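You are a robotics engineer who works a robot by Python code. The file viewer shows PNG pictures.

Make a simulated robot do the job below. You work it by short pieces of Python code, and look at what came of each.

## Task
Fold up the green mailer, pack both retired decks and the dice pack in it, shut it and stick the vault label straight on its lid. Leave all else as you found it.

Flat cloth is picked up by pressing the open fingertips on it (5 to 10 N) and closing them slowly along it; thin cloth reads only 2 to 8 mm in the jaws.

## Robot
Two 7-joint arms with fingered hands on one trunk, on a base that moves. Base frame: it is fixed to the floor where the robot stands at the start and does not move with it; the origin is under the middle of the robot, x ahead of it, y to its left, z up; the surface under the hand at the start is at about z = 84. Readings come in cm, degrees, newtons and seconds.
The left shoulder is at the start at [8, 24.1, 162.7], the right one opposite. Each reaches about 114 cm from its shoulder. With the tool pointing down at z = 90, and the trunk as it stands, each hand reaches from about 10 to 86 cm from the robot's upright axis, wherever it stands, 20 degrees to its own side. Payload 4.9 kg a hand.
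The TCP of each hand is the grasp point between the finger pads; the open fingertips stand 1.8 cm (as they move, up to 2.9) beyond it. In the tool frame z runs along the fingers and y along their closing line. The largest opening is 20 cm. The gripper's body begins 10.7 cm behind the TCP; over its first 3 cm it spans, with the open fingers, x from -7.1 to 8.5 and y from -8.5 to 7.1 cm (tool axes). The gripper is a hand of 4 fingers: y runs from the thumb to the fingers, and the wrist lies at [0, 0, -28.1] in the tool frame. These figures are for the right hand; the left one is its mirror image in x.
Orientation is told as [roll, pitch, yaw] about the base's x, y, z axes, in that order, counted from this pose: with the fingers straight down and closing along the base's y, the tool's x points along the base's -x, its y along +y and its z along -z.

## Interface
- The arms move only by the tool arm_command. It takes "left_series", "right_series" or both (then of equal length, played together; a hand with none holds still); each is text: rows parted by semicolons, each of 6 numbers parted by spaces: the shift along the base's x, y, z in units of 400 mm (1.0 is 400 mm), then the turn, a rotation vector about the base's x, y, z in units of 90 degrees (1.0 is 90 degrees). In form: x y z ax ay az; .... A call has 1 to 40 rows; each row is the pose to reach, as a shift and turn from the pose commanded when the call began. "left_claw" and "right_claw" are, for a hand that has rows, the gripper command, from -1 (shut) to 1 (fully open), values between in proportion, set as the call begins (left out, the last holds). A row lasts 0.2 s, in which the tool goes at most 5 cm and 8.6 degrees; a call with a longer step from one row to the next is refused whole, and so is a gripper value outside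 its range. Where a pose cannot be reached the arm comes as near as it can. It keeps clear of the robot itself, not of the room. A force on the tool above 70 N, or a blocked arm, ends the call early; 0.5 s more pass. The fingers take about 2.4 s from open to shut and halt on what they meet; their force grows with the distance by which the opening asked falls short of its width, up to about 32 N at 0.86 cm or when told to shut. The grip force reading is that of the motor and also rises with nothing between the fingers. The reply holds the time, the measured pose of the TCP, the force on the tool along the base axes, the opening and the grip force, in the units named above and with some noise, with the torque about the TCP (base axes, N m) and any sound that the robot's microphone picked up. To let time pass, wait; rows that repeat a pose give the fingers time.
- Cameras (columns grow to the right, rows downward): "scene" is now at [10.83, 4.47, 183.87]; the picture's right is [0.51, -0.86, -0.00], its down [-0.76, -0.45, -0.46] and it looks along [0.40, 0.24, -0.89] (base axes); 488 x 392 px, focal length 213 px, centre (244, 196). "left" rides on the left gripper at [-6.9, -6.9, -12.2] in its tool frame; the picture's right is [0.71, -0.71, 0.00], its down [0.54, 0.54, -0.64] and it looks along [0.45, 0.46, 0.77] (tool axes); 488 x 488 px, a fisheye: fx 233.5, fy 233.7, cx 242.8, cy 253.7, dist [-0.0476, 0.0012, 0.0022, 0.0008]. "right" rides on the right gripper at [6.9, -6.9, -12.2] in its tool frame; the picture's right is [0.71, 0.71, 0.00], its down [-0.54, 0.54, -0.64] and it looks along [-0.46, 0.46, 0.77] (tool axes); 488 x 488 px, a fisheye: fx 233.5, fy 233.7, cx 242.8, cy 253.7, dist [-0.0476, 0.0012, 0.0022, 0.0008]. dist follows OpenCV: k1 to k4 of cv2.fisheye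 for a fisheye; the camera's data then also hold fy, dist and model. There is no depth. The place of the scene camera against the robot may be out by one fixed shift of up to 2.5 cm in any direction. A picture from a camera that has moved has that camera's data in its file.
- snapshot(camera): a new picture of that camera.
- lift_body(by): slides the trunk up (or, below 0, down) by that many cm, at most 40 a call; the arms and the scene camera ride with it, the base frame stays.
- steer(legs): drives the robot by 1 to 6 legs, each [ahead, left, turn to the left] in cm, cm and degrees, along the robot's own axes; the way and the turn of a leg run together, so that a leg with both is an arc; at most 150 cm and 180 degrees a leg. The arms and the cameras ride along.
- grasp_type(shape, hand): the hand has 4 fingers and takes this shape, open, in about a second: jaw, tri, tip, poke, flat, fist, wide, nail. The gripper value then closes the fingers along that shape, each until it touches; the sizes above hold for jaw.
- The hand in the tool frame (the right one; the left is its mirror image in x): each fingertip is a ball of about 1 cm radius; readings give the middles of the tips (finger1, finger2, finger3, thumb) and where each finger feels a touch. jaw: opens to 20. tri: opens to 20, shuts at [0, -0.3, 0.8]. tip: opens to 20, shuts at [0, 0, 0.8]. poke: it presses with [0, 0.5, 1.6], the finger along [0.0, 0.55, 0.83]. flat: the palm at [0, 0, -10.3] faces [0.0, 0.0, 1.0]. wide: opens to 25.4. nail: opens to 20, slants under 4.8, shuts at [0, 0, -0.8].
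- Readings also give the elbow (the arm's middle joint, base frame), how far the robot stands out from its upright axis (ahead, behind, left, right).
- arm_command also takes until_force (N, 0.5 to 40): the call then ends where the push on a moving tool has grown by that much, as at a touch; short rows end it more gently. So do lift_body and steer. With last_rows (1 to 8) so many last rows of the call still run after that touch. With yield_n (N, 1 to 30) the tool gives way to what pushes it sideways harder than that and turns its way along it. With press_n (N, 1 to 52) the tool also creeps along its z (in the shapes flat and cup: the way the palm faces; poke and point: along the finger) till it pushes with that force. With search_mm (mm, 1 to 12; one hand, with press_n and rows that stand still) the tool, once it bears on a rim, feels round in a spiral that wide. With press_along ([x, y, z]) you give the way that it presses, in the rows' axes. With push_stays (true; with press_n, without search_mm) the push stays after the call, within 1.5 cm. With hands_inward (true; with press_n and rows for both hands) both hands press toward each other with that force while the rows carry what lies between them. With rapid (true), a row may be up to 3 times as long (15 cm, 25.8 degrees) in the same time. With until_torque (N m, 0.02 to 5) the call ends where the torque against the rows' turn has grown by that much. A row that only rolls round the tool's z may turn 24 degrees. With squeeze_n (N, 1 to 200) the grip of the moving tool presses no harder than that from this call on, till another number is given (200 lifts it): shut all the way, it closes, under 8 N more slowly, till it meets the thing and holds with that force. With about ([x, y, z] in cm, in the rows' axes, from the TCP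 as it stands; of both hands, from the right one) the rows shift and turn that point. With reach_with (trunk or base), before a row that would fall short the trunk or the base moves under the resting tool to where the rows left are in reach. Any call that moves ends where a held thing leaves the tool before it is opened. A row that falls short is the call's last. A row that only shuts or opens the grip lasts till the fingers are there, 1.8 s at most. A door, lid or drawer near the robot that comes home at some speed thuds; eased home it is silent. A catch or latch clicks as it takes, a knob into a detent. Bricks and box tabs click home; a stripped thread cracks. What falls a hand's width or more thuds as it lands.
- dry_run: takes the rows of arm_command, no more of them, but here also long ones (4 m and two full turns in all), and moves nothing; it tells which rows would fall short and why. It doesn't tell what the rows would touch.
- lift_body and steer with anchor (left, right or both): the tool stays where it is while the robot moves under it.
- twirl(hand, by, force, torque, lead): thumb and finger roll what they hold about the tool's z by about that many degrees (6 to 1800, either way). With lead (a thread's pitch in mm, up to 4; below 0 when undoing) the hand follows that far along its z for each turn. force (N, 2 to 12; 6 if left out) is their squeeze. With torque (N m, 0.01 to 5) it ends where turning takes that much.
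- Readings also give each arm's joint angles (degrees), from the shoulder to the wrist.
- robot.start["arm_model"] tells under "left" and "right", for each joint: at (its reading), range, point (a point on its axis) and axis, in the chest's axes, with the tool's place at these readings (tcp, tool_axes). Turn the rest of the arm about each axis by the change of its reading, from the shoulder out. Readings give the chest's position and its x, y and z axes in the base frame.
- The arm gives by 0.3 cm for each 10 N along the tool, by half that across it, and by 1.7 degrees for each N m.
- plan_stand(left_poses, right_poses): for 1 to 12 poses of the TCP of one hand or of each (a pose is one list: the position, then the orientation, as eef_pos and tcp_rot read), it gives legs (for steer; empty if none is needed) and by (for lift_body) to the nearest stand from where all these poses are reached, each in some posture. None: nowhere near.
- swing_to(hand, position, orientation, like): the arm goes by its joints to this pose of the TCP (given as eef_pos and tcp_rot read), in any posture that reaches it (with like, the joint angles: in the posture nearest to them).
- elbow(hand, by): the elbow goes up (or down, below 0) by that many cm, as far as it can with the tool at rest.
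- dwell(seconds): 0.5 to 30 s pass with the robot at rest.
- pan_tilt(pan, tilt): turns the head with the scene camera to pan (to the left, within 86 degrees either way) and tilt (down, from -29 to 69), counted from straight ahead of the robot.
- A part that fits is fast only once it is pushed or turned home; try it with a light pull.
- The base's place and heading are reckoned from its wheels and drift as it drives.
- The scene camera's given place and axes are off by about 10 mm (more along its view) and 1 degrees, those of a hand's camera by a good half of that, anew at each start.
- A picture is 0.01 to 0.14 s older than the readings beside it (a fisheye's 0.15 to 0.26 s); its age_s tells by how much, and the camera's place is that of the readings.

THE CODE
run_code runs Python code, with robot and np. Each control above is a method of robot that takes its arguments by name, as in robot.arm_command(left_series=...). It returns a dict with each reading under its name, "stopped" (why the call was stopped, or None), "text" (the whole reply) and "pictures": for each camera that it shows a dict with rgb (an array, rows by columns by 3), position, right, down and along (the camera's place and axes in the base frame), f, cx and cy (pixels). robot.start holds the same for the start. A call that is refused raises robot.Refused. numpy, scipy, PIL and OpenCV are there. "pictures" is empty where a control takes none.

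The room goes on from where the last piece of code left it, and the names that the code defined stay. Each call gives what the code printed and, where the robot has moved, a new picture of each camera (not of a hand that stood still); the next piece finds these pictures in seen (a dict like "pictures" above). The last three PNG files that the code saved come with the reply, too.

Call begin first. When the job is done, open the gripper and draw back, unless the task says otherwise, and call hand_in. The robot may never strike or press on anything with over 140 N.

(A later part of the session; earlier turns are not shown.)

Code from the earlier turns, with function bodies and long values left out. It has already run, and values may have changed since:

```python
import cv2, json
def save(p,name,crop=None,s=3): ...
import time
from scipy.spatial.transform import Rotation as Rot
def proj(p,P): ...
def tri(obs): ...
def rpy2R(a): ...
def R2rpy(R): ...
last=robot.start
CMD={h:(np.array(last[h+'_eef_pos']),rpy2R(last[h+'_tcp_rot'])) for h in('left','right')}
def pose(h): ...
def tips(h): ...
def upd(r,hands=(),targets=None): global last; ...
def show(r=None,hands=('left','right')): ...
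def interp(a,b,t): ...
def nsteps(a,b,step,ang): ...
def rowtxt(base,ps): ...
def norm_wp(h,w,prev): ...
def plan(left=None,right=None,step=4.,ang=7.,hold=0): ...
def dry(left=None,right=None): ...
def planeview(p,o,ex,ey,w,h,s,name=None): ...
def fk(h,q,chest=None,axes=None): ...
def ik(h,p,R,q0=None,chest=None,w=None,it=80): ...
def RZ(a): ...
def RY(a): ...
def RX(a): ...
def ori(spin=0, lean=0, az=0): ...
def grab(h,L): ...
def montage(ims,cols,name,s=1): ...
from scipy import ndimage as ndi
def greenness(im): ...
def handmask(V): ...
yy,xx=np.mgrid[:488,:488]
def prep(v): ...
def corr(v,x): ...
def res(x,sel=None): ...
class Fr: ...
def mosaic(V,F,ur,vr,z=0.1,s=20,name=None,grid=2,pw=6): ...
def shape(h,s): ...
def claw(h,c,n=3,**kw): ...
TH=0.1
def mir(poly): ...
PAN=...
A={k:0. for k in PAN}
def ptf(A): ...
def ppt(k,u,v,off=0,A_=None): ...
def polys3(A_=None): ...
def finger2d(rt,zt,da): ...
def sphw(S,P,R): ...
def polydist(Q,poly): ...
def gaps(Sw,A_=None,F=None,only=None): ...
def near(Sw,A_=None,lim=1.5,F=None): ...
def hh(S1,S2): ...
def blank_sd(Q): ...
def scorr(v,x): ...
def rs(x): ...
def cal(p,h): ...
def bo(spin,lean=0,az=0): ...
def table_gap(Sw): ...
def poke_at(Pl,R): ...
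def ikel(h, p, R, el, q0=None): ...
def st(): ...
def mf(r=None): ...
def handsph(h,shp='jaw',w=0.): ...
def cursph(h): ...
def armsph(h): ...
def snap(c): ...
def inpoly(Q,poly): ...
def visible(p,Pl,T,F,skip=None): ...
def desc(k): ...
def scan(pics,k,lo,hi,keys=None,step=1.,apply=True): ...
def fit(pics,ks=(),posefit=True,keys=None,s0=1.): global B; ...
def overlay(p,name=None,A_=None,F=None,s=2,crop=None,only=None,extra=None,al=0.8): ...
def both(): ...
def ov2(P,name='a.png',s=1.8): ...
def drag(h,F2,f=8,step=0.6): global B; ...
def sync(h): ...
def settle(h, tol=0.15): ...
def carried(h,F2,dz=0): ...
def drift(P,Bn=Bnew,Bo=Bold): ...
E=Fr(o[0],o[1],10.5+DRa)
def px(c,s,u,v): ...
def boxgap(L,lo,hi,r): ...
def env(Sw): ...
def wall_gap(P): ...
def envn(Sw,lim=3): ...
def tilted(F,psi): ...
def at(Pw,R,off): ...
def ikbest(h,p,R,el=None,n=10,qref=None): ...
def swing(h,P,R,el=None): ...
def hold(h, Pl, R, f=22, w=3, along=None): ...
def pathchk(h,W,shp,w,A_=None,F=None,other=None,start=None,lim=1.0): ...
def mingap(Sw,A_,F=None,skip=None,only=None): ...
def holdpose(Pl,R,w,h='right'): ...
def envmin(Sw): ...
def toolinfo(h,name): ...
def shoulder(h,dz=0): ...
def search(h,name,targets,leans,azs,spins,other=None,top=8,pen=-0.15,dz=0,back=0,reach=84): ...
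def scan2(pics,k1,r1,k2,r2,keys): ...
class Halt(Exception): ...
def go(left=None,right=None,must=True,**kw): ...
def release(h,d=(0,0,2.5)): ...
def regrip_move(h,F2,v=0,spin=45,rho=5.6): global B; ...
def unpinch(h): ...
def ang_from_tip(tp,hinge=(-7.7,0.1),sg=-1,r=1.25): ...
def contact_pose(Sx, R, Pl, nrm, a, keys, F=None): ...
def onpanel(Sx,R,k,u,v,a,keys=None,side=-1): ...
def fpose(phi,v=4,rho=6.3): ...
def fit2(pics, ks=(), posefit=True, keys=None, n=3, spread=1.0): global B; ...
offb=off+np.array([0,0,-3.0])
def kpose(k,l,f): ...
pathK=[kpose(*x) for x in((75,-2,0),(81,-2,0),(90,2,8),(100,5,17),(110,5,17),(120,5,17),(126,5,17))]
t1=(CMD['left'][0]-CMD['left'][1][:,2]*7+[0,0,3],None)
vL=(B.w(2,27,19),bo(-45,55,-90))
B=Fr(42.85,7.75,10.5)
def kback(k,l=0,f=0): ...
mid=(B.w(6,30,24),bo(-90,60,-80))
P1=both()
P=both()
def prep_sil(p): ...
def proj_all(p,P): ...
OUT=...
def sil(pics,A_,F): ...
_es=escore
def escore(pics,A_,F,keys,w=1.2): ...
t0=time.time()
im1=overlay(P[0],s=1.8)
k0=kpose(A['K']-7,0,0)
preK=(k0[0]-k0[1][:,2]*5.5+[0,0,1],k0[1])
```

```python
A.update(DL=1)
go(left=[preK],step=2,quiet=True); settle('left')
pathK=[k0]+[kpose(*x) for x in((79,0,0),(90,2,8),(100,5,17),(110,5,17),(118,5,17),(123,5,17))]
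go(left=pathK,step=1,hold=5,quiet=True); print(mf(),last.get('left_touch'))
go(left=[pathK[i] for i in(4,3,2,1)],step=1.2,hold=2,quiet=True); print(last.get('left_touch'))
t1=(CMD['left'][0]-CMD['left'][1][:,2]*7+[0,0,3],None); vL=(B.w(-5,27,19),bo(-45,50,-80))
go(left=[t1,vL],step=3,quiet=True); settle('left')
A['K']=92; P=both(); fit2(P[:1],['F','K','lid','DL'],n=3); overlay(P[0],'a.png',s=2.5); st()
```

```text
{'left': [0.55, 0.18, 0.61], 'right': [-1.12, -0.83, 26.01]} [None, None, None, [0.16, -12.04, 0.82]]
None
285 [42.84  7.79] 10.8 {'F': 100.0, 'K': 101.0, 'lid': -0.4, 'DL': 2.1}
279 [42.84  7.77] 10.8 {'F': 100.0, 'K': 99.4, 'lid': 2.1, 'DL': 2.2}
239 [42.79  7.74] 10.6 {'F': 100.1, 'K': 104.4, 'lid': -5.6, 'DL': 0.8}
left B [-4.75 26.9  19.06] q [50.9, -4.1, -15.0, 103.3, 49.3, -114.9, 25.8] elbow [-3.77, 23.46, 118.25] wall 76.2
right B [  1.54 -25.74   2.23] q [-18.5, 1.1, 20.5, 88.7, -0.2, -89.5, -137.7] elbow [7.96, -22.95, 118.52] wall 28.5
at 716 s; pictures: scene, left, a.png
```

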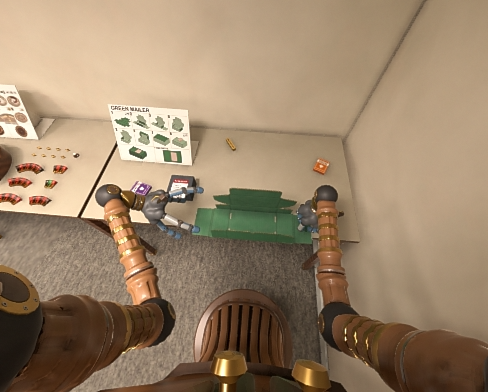

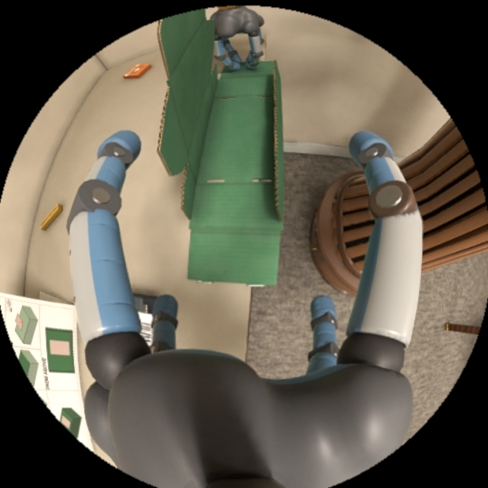

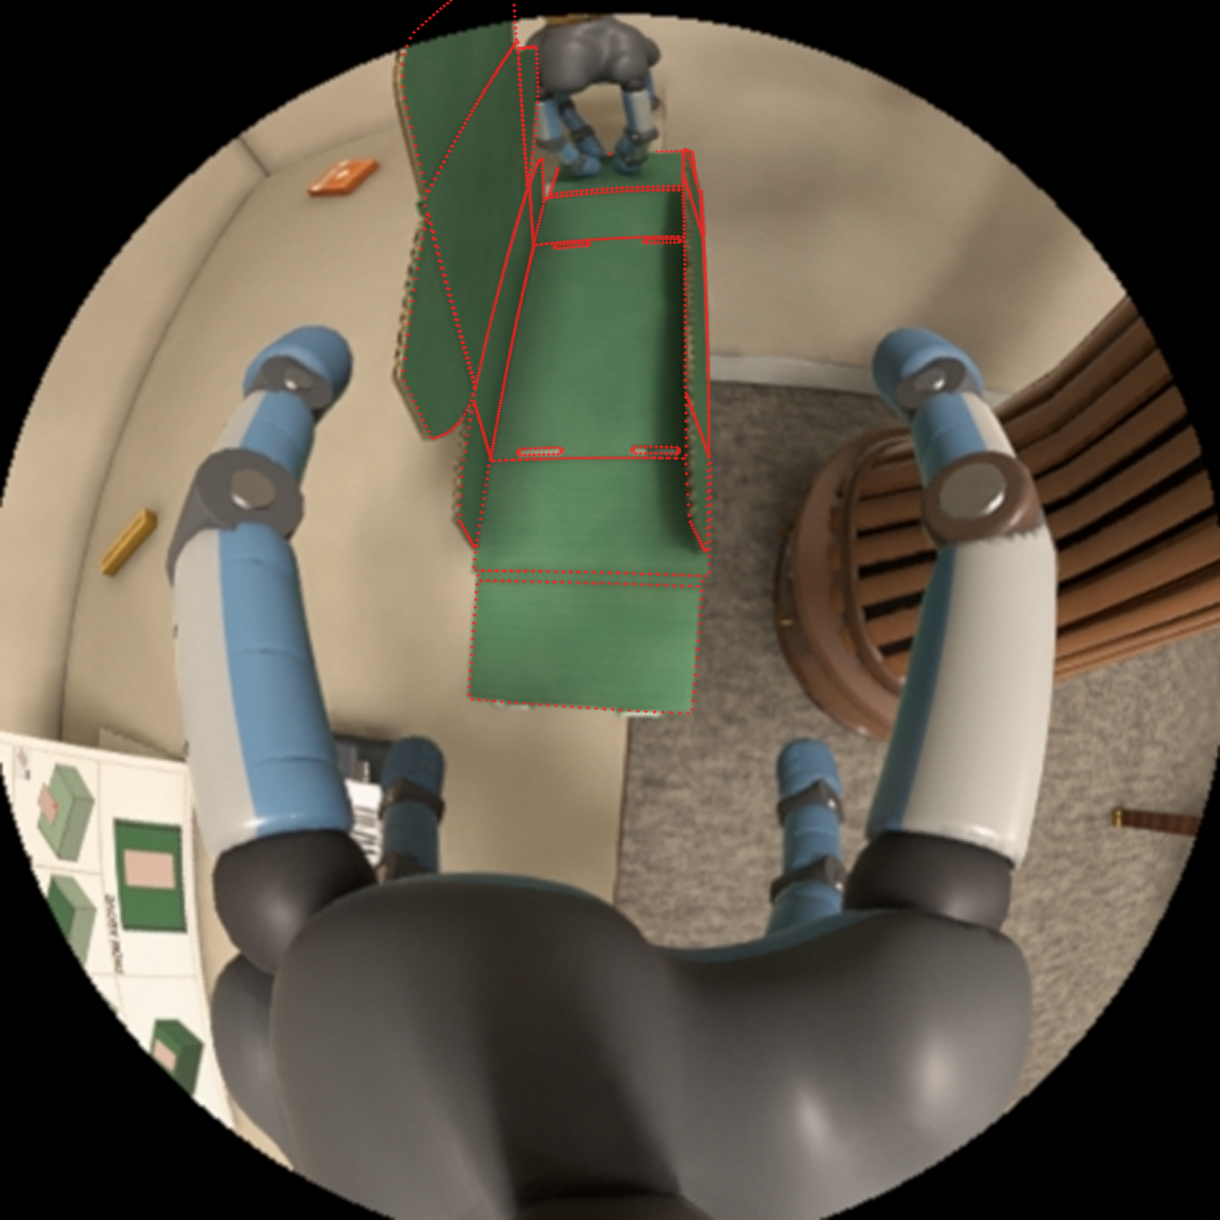

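```python
k0=kback(108); preK=(k0[0]-k0[1][:,2]*5.5,k0[1]); mid=(B.w(4,30,24),bo(-90,60,-80))
go(left=[mid,preK],step=3,quiet=True); settle('left')
go(left=[k0],step=1,quiet=True)
for c in(88,85,82,80):
    go(left=[kback(95),kback(c)],step=0.7,hold=3,quiet=True)
    go(left=[kback(95),kback(103)],step=0.8,hold=3,quiet=True)
    P=both(); A.update(K=92,lid=0,DL=1); fit2(P[:1],['K','lid','DL'],posefit=False,n=2)
    if A['K']+A['lid']*0.6<92.5: break
print(c); overlay(P[0],'a.png',s=2);
```

```text
239 [42.84  7.79] 10.8 {'K': 86.0, 'lid': 0.0, 'DL': 2.9}
233 [42.84  7.79] 10.8 {'K': 86.4, 'lid': -0.4, 'DL': 2.2}
88
at 727 s; pictures: scene, left, a.png
```

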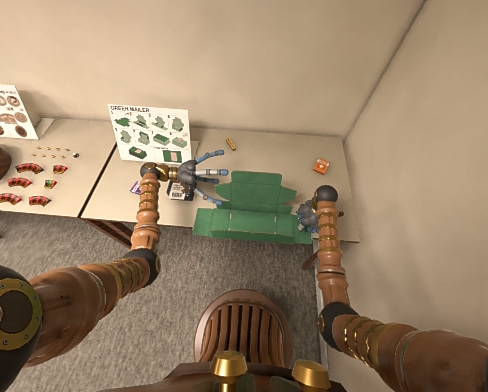

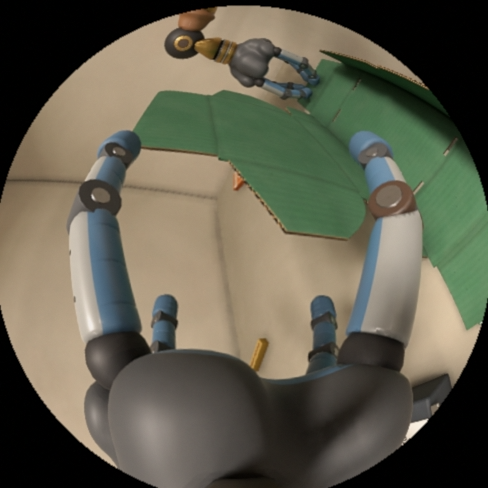

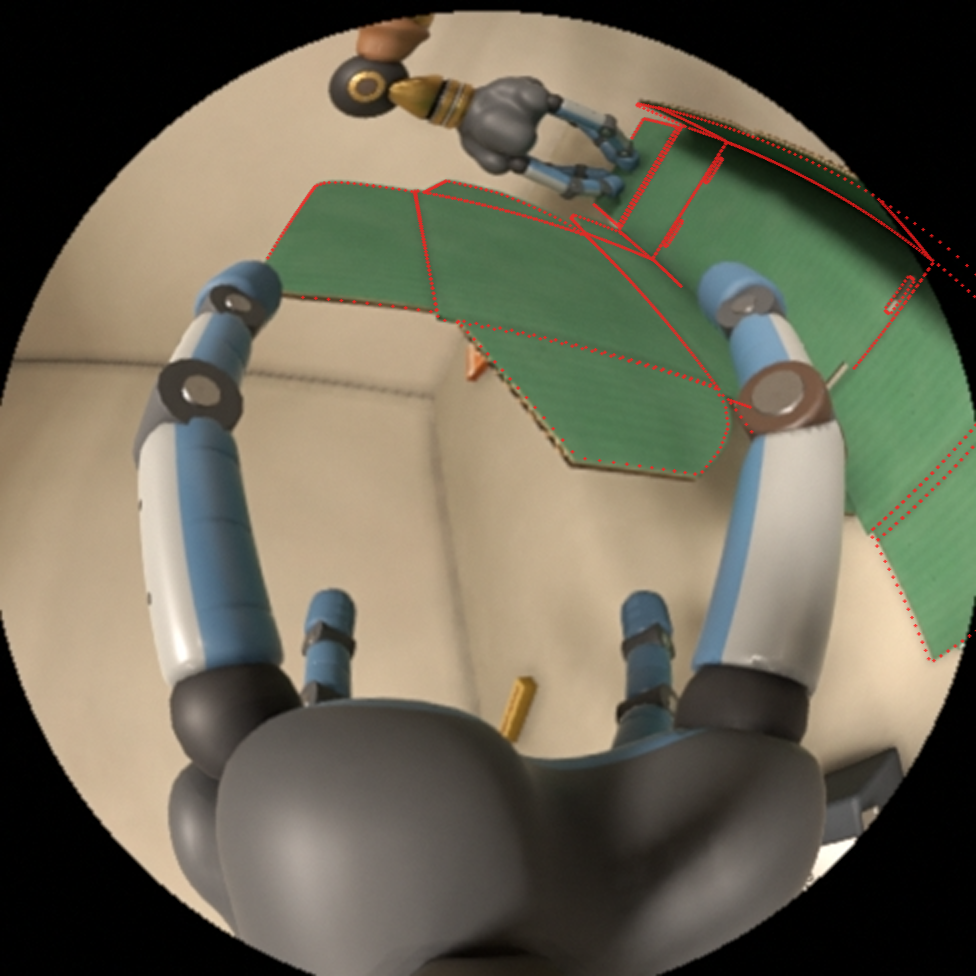

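```python
go(left=(CMD['left'][0]-CMD['left'][1][:,2]*7+[0,0,2],None),step=2,quiet=True)
go(left=(B.w(-6,30,21),bo(-45,40,-70)),step=3,quiet=True)
release('right'); 
W=[(B.w(-1,-25,14),None),(B.w(-1,-4,13),None)]; pathchk('right',W,'jaw',1,lim=3)
go(right=W[0],right_claw=-1,squeeze_n=8,quiet=True,step=2); go(right=W[1],quiet=True,step=2); settle('right')
P=both(); fit2(P,['F','K','lid'],n=2)
hp=holdpose((0.3,-4),bo(45),0); SHold=sphw(handsph('right','jaw',0),*hp)
a0=dict(A,F=93,K=91)
tF=[(ppt('FL',-11.9,17.0,-1.3,a),a,None) for a in [dict(a0,FL=x) for x in(0,45,90,132)]]
tK=[(ppt('KL',11.9,17.0,-1.3,a),a,None) for a in [dict(a0,FL=95,KL=x) for x in(0,45,90,132)]]
print('F',search('left','rod-',tF,(10,20,30,40),(-30,-45,-60,-75,-90),range(120,241,15),SHold,top=10))
print('K',search('left','rod-',tK,(10,20,30,40),(-60,-75,-90,-105,-120),range(120,241,15),SHold,top=10))
```

```text
{}
501 [42.85  7.74] 10.5 {'F': 99.6, 'K': 87.3, 'lid': -1.7}
463 [42.85  7.71] 10.5 {'F': 99.6, 'K': 85.8, 'lid': 0.5}
F [(-0.4, 10, -30, 120, 'pan', 60), (-0.4, 20, -60, 135, 'pan', 57), (-0.4, 20, -75, 150, 'pan', 58), (-0.4, 20, -90, 165, 'pan', 59), (-0.4, 30, -30, 240, 'fing', 60), (-0.4, 40, -45, 210, 'fing', 58), (-0.5, 10, -45, 135, 'pan', 59), (-0.5, 10, -90, 120, 'fing', 57), (-0.5, 20, -75, 120, 'fing', 57), (-0.5, 20, -90, 135, 'fing', 57)]
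K [(-0.4, 10, -75, 225, 'fing', 80), (-0.4, 40, -75, 195, 'pan', 71), (-0.5, 20, -60, 180, 'pan', 72), (-0.5, 30, -120, 225, 'pan', 80), (-0.6, 40, -120, 150, 'fing', 69), (-0.7, 10, -60, 210, 'fing', 79), (-0.7, 20, -90, 225, 'fing', 79), (-0.7, 30, -120, 240, 'pan', 83), (-0.7, 40, -60, 210, 'pan', 72), (-0.7, 40, -90, 150, 'fing', 65)]
at 741 s; pictures: scene, right, left
```

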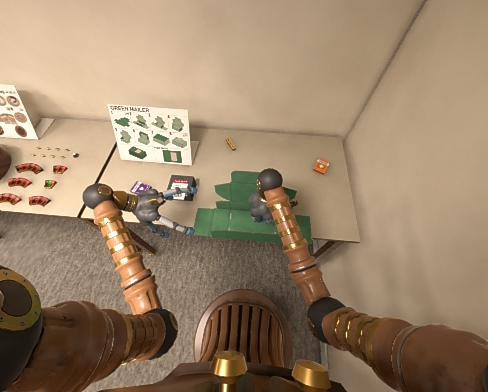

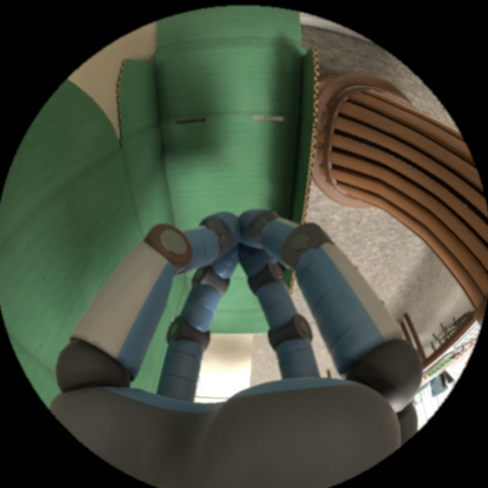

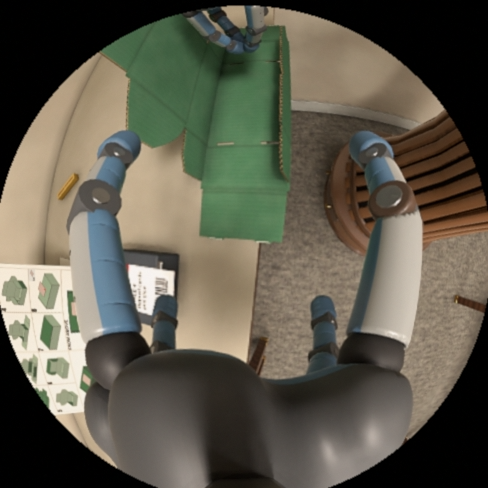

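```python
def rodR(sx,az,slope,roll):
    # sx: sign of the tool x of the side finger; az, slope: where it points (B frame, slope down); roll 0: rest of the hand below it
    dt=np.array([sx*0.68,0,0.733]); et=np.array([-sx*0.733,0,0.68]); ft=np.cross(dt,et)
    a=np.radians(az+B.a); s=np.radians(slope); d=np.array([np.cos(a)*np.cos(s),np.sin(a)*np.cos(s),-np.sin(s)])
    e0=np.array([-np.cos(a)*np.sin(s),-np.sin(a)*np.sin(s),-np.cos(s)]); e=Rot.from_rotvec(d*np.radians(roll)).apply(e0)
    return np.c_[d,e,np.cross(d,e)]@np.c_[dt,et,ft].T
def score_pose(h,S,off,m,R,targets,other,pen=-0.2,reach=84):
    d=np.linalg.norm(S[:,:3]-off,axis=1); sh=shoulder(h); c=9; why=None; rm=0
    for Pl,a,ks in targets:
        t=at(B.w(Pl),R,off); Sw=sphw(S,*t); g=mingap(Sw,a); e=env(Sw[~m]); ke=min(e,key=lambda k:e[k][0])
        cs={ke:e[ke][0],'envf':envmin(Sw[m])+1.5,'pan':g[~m].min(),'fing':9 if g[m].min()>pen else g[m].min()}
        rr=np.linalg.norm(t[0]-R[:,2]*28.1-sh); rm=max(rm,rr)
        if rr>reach: cs['reach']=-1
        if other is not None: cs['hh']=hh(Sw[d>3],other)
        k=min(cs,key=cs.get)
        if cs[k]<c: c=cs[k]; why=k
        if c<-0.3: break
    return round(float(c),1),why,int(rm)
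def rodsearch(h,sx,targets,azs,slopes,rolls,other=None,top=10):
    S,off,m=toolinfo(h,'rod-' if sx<0 else 'rod+'); out=[]
    for az in azs:
        for sl in slopes:
            for ro in rolls:
                R=rodR(sx,az,sl,ro); c,why,rm=score_pose(h,S,off,m,R,targets,other); out.append((c,az,sl,ro,why,rm,int(np.degrees(np.arccos(-R[2,2])))))
    out.sort(key=lambda x:-x[0]); return out[:top]
print('F',rodsearch('left',-1,tF,(-60,-75,-90,-105),(30,45,60,75),range(-90,91,30),SHold))
print('K',rodsearch('left',-1,tK,(-75,-90,-105,-120),(20,30,45,55),range(-90,91,30),SHold))
```

```text
F [(4.3, -60, 30, -90, 'envf', 72, 68), (4.3, -60, 30, -60, 'envf', 68, 48), (4.3, -60, 45, -90, 'envf', 67, 58), (4.3, -60, 45, -60, 'envf', 65, 40), (4.3, -60, 60, -90, 'envf', 65, 50), (4.3, -60, 60, -60, 'envf', 63, 36), (4.3, -60, 60, -30, 'envf', 62, 21), (4.3, -60, 75, 0, 'envf', 63, 27), (4.3, -75, 30, -90, 'envf', 75, 68), (4.3, -75, 45, -90, 'envf', 71, 58)]
K [(-0.0, -90, 45, -60, 'disp', 79, 40), (-0.3, -75, 55, -90, 'fing', 76, 53), (-0.3, -75, 55, -30, 'fing', 71, 20), (-0.4, -75, 30, -90, 'fing', 83, 68), (-0.4, -75, 30, -60, 'fing', 80, 48), (-0.4, -75, 45, -90, 'fing', 78, 58), (-0.4, -75, 45, -60, 'fing', 76, 40), (-0.5, -75, 45, -30, 'disp', 73, 20), (-0.5, -90, 45, -90, 'pan', 82, 58), (-0.5, -90, 55, 0, 'disp', 70, 7)]
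at 741 s; pictures: none, as the robot has not moved
```

```python
tK=[(ppt('KL',11.5,17.2,-1.3,a),a,None) for a in [dict(a0,FL=95,KL=x) for x in(-8,20,45,90,132)]]
tK[0]=(tK[0][0],dict(a0,FL=95),None)
for r in rodsearch('left',-1,tK,(-80,-90,-100,-110),(40,48,56,64,72),range(-75,76,15),SHold,top=14): print(r)
```

```text
(2.1, -80, 40, -75, 'disp', 81, 52)
(0.7, -80, 40, -60, 'disp', 79, 42)
(0.6, -80, 48, -75, 'pan', 79, 48)
(0.5, -80, 64, -30, 'disp', 73, 23)
(0.3, -80, 72, -30, 'pan', 73, 28)
(0.2, -80, 72, -15, 'pan', 71, 25)
(0.2, -90, 40, -75, 'disp', 83, 52)
(0.2, -90, 48, -75, 'pan', 81, 48)
(0.0, -80, 48, -60, 'pan', 77, 39)
(-0.2, -90, 64, -30, 'disp', 74, 23)
(-0.3, -80, 48, -45, 'disp', 76, 29)
(-0.3, -80, 64, -15, 'disp', 71, 18)
(-0.3, -100, 48, -75, 'pan', 83, 48)
(-0.3, -110, 72, -45, 'pan', 76, 32)
at 741 s; pictures: none, as the robot has not moved
```

```python
hold('right',(0.3,-4),bo(45),26,w=0)
shape('left','tip'); claw('left',-0.8,n=14); offr=np.array(last['left_fingertips'][0]); print(offr)
Sr,_,mr=toolinfo('left','rod-')
Re=rodR(-1,-65,55,-45); print(score_pose('left',Sr,offr,mr,Re,tF,cursph('right')))
def earpose(k,x,R,off,wall=93,hgt=3.9,rho=5.5):
    su=-1 if k[0]=='F' else 1; sv=1 if k[1]=='L' else -1
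    a=dict(A,**{k[0]:wall,k:x}); return at(B.w(ppt(k,su*(7.7+hgt),sv*(11.6+rho),-1.3,a)),R,off)
pre=at(B.w(-11,18,5),Re,offr); pre2=at(B.w(-12,22,14),Re,offr)
pathchk('left',[pre2,pre],'tip',2,lim=2.5)
go(left=[pre2,pre],step=3,quiet=True); settle('left')
for xs in((-5,10,25,40),(55,70,85,100)):
    go(left=[earpose('FL',x,Re,offr,wall=np.interp(x,[0,30],[100,93])) for x in xs],step=0.7,hold=3,quiet=True); print(xs[-1],mf(),last.get('left_touch'),B.l(tips('left'))[0])
A.update(FL=100,F=93); P=both(); fit2(P,['F','FL'],posefit=False,n=2); ov2(P)
```

```text
hold [-5.7, -3.32, 22.27] [[-0.6, -4.7, 1.3], [-0.5, -3.4, 1.3], [1.0, -3.2, 1.3], [0.8, -4.6, 1.4]]
[-14.55  -0.02  -1.27]
(4.3, 'envf', 64)
{}
40 {'left': [-6.82, 2.78, 2.56], 'right': [5.18, -2.2, 25.16]} [[-15.23, 0.58, -0.65], None, None, None] [-5.35 17.13  3.56]
100 {'left': [-9.39, 8.09, 1.71], 'right': [10.84, -3.99, 24.44]} [[-15.75, 0.54, -1.26], None, None, None] [-1.37 12.48  3.78]
-2350 [42.85  7.74] 10.5 {'F': 98.0, 'FL': 90.0}
-2348 [42.85  7.74] 10.5 {'F': 97.8, 'FL': 90.1}
at 767 s; pictures: scene, right, left, a.png
```

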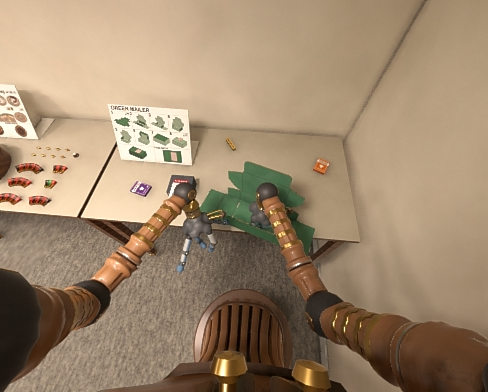

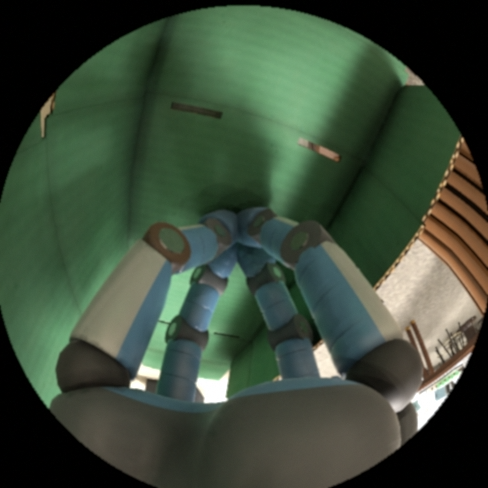

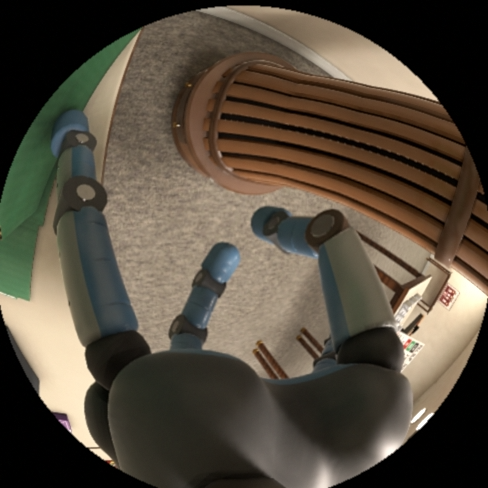

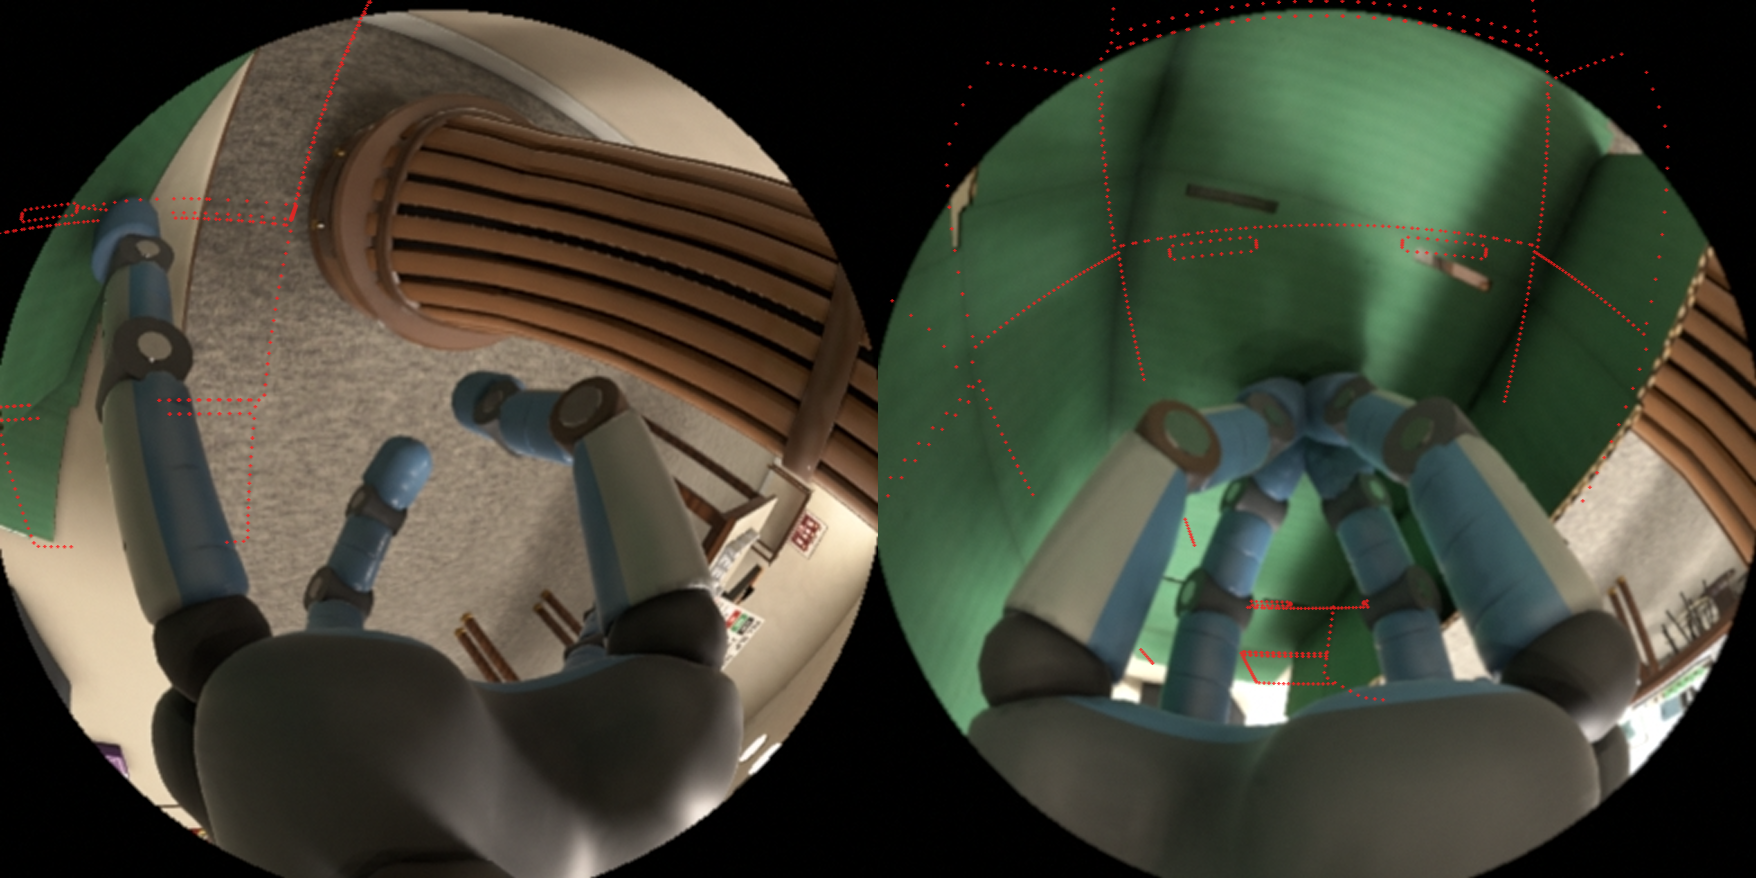

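```python
go(left=[at(B.w(-5,18,4.5),Re,offr),at(B.w(-9,22,12),Re,offr)],step=1,quiet=True,must=False); print(mf())
go(left=(B.w(-8,26,18),bo(-45,40,-70)),step=3,quiet=True); settle('left')
P=both(); Bprev=B
c=B.w(0.3,-4,0); best=None
A.update(FL=10,F=100)
sc=[]
for da in np.arange(-30,-8,2):
  for du in(-1,0,1,2):
    for dv in(-2,-1,0,1):
        o=c+RZ(da)@(B.w(du,dv,0)-c); F_=Fr(o[0],o[1],B.a+da); sc.append((sil(P[:1],A,F_),F_))
B=min(sc,key=lambda x:x[0])[1]
fit2(P[:1],['F','FL','K','lid'],n=3,spread=2); overlay(P[0],'a.png',s=2.5); save(P[0],'b.png',s=2.5)
```

```text
{'left': None, 'right': None}
223 [46.01  7.06] -8.4 {'F': 95.1, 'FL': -2.3, 'K': 89.6, 'lid': -4.0}
207 [46.07  6.97] -8.1 {'F': 94.6, 'FL': -0.8, 'K': 84.7, 'lid': 3.7}
226 [46.03  6.99] -8.1 {'F': 94.7, 'FL': -0.9, 'K': 89.0, 'lid': -3.2}
at 775 s; pictures: scene, left, a.png, b.png
```

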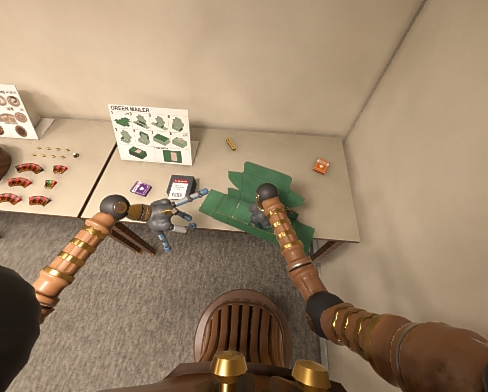

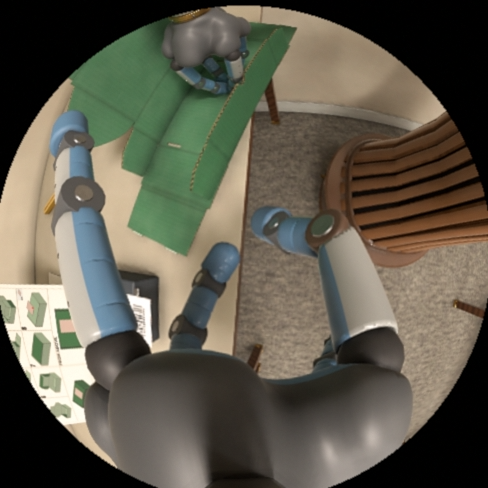

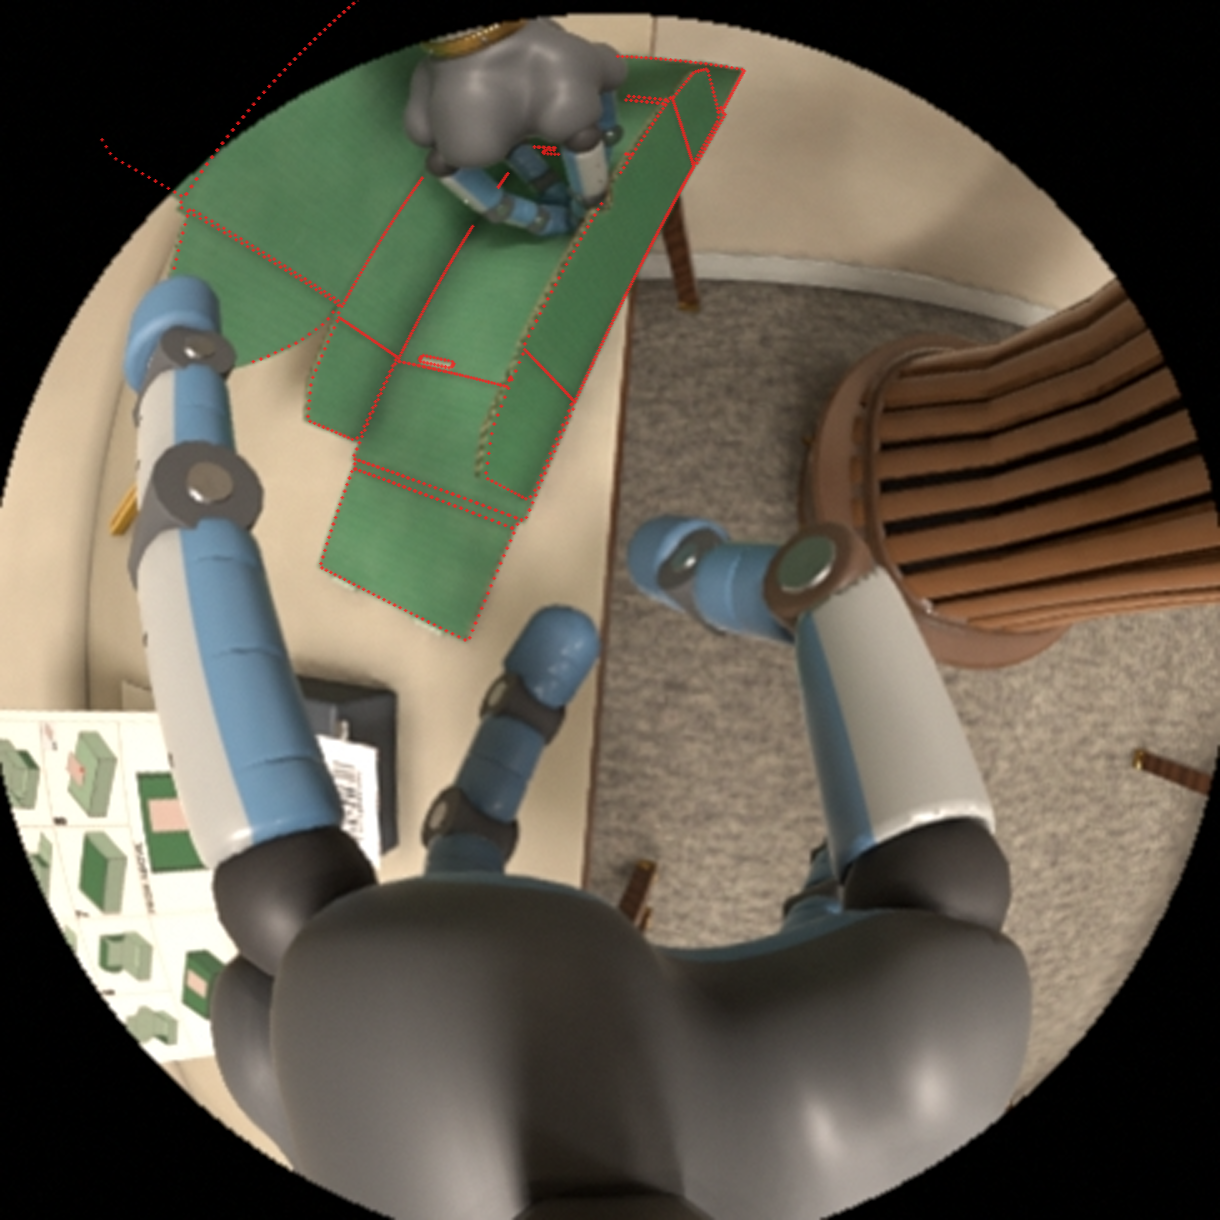

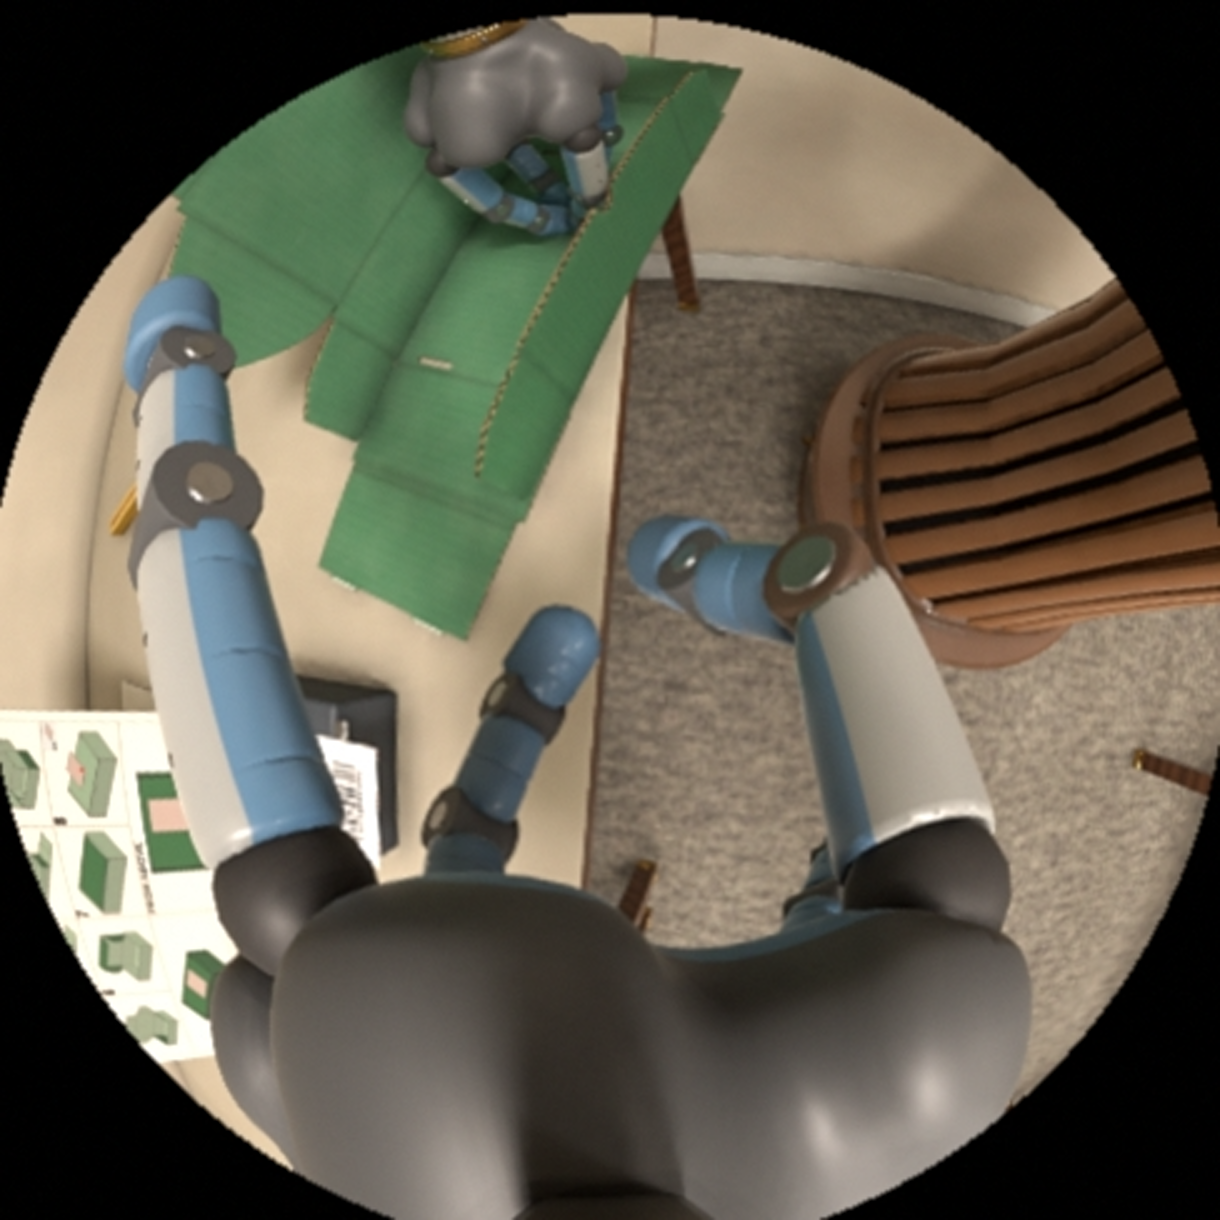

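```python
A.update(FL=0)
release('right'); p=pose('right')[0]
go(right=[(B.w(-0.5,-4,5),bo(45)),(B.w(-0.5,-3,14),bo(45))],step=1.5,quiet=True); settle('right')
P=both(); fit2(P,['F','K','lid'],n=2)
o=E.w(4.1,6.0,0)
regrip_move('right',Fr(o[0],o[1],10.6))
unpinch('right')
go(right=(B.w(-1,-2,14),bo(45)),quiet=True); settle('right')
P=both(); fit2(P,['F','K','lid'],n=3,spread=2); ov2(P); print(E.l(B.w(0,0,0)),[E.l(B.w(-7.75,v,0))[0].round(1) for v in(18,0,-18)])
```

```text
!! off target right 0.66 0.7
480 [45.8   7.13] -8.4 {'F': 96.4, 'K': 88.7, 'lid': -4.4}
474 [45.69  7.21] -8.5 {'F': 97.3, 'K': 87.4, 'lid': -0.8}
grip 0.9 12.3
474 [43.41  7.02] 7.6 {'F': 96.4, 'K': 90.1, 'lid': -3.5}
472 [43.37  7.09] 7.5 {'F': 96.7, 'K': 89.9, 'lid': -3.0}
473 [43.41  7.04] 7.6 {'F': 96.5, 'K': 90.3, 'lid': -3.8}
[4.21 5.61 0.  ] [np.float64(-2.8), np.float64(-3.5), np.float64(-4.3)]
at 800 s; pictures: scene, right, a.png
```

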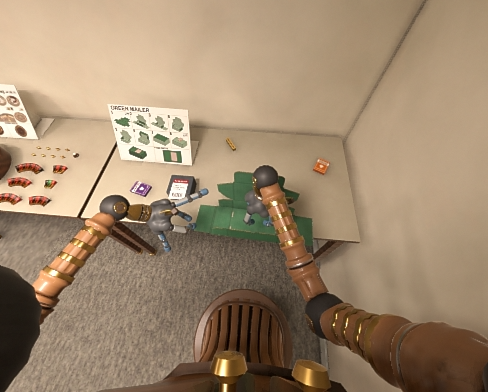

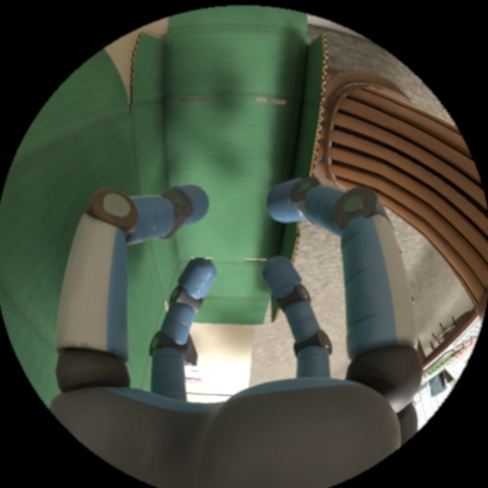

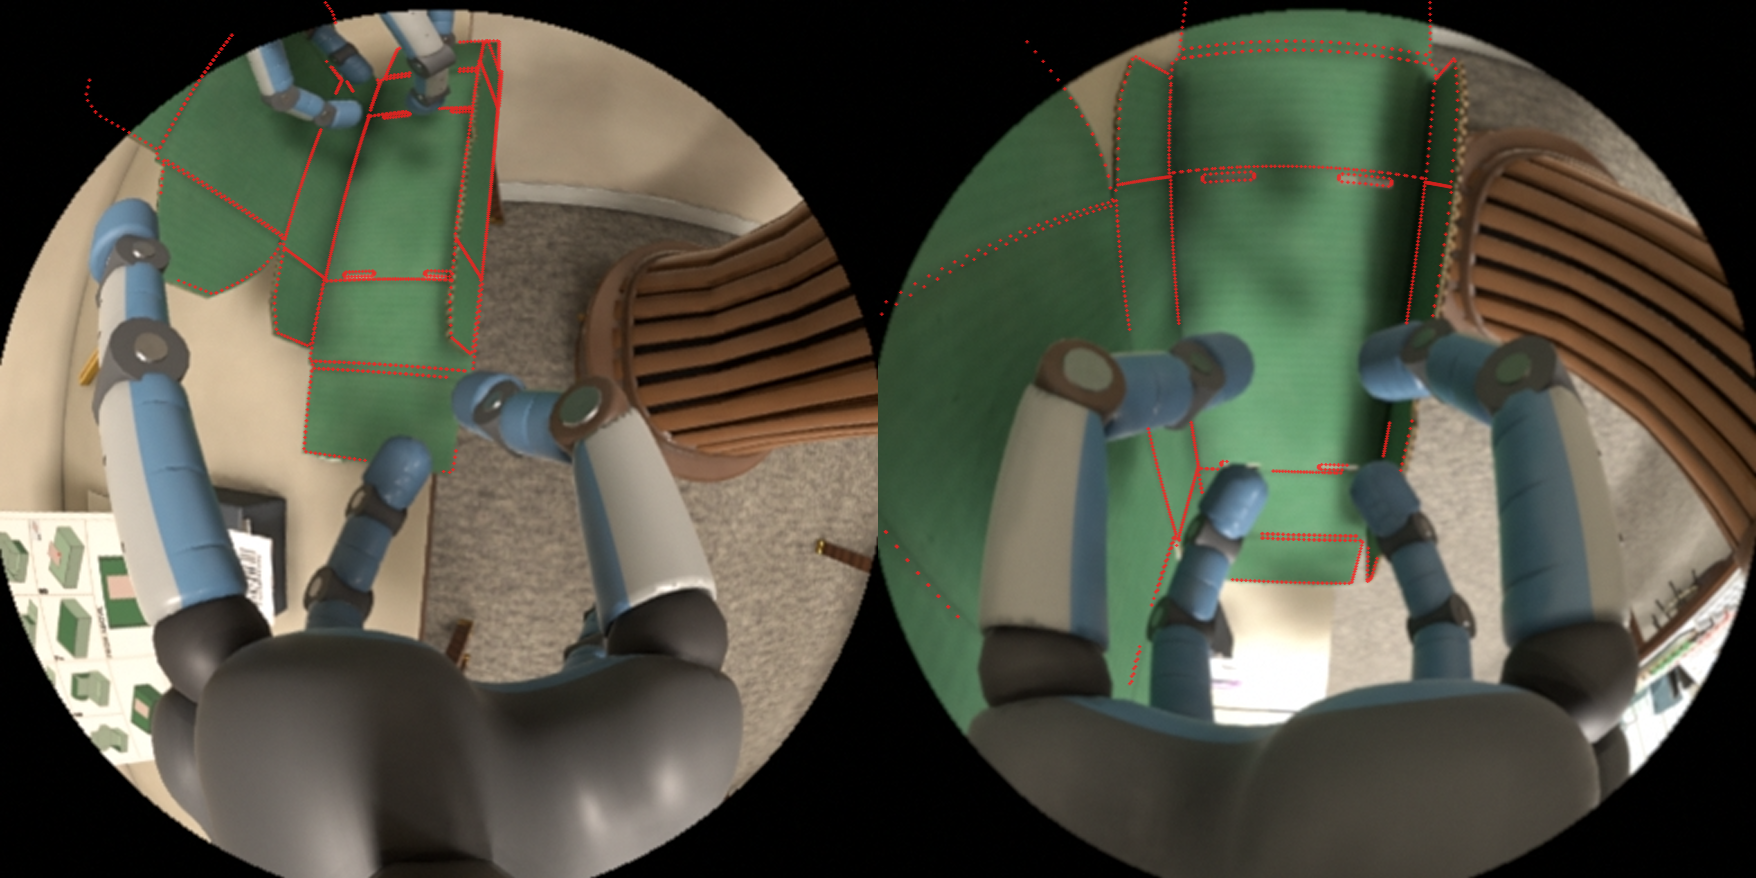

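```python
for w in(8,9,10,11,12):
    Sw=sphw(handsph('right','jaw',w),*holdpose((-1.0,-2),bo(45),w))
    print(w,[ (x,round(float(mingap(Sw,dict(A,F=x),only=['F']).min()),2)) for x in(90,86,82)],mingap(Sw,A,only=['K','lid']).min().round(2))
hold('right',(-1.0,-2),bo(45),8,w=6)
go(right=(None,None),hold=8,press_n=8,press_along=[0,0,-1],push_stays=True,right_claw=0.05,quiet=True)
go(right=(None,None),hold=8,press_n=16,press_along=[0,0,-1],push_stays=True,quiet=True); print(mf(),last['right_gripper_width'],B.l(tips('right')),last.get('right_touch'))
A['F']=86; P=both(); fit2(P[:1],['F','K','lid'],n=3); ov2(P)
```

```text
8 [(90, -0.38), (86, 0.11), (82, 0.59)] 1.6
9 [(90, -0.51), (86, -0.01), (82, 0.48)] 1.47
10 [(90, -0.6), (86, -0.1), (82, 0.26)] 1.38
11 [(90, -0.65), (86, -0.28), (82, -0.09)] 1.34
12 [(90, -0.84), (86, -0.64), (82, -0.44)] 1.15
hold [-0.66, -0.61, 6.19] [[-3.8, -4.7, 1.5], [-3.7, 0.9, 1.4], [1.7, 0.9, 1.4], [1.8, -4.7, 1.6]]
{'left': [-0.03, -0.05, -0.11], 'right': [0.68, 0.01, 15.22]} 10.45 [[-5.18 -6.19  1.47]
 [-5.23  2.56  1.52]
 [ 3.39  2.25  1.49]
 [ 3.54 -6.33  1.39]] [[6.1, -0.1, 2.03], [-0.09, 6.37, 1.99], [-5.99, -0.32, 1.92], [-0.32, -6.68, 1.87]]
107 [43.4   7.13] 7.9 {'F': 87.4, 'K': 90.1, 'lid': -4.2}
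104 [43.43  7.15] 8.1 {'F': 87.3, 'K': 91.0, 'lid': -5.5}
68 [43.15  7.16] 7.3 {'F': 81.1, 'K': 89.3, 'lid': -2.9}
at 811 s; pictures: scene, right, a.png
```

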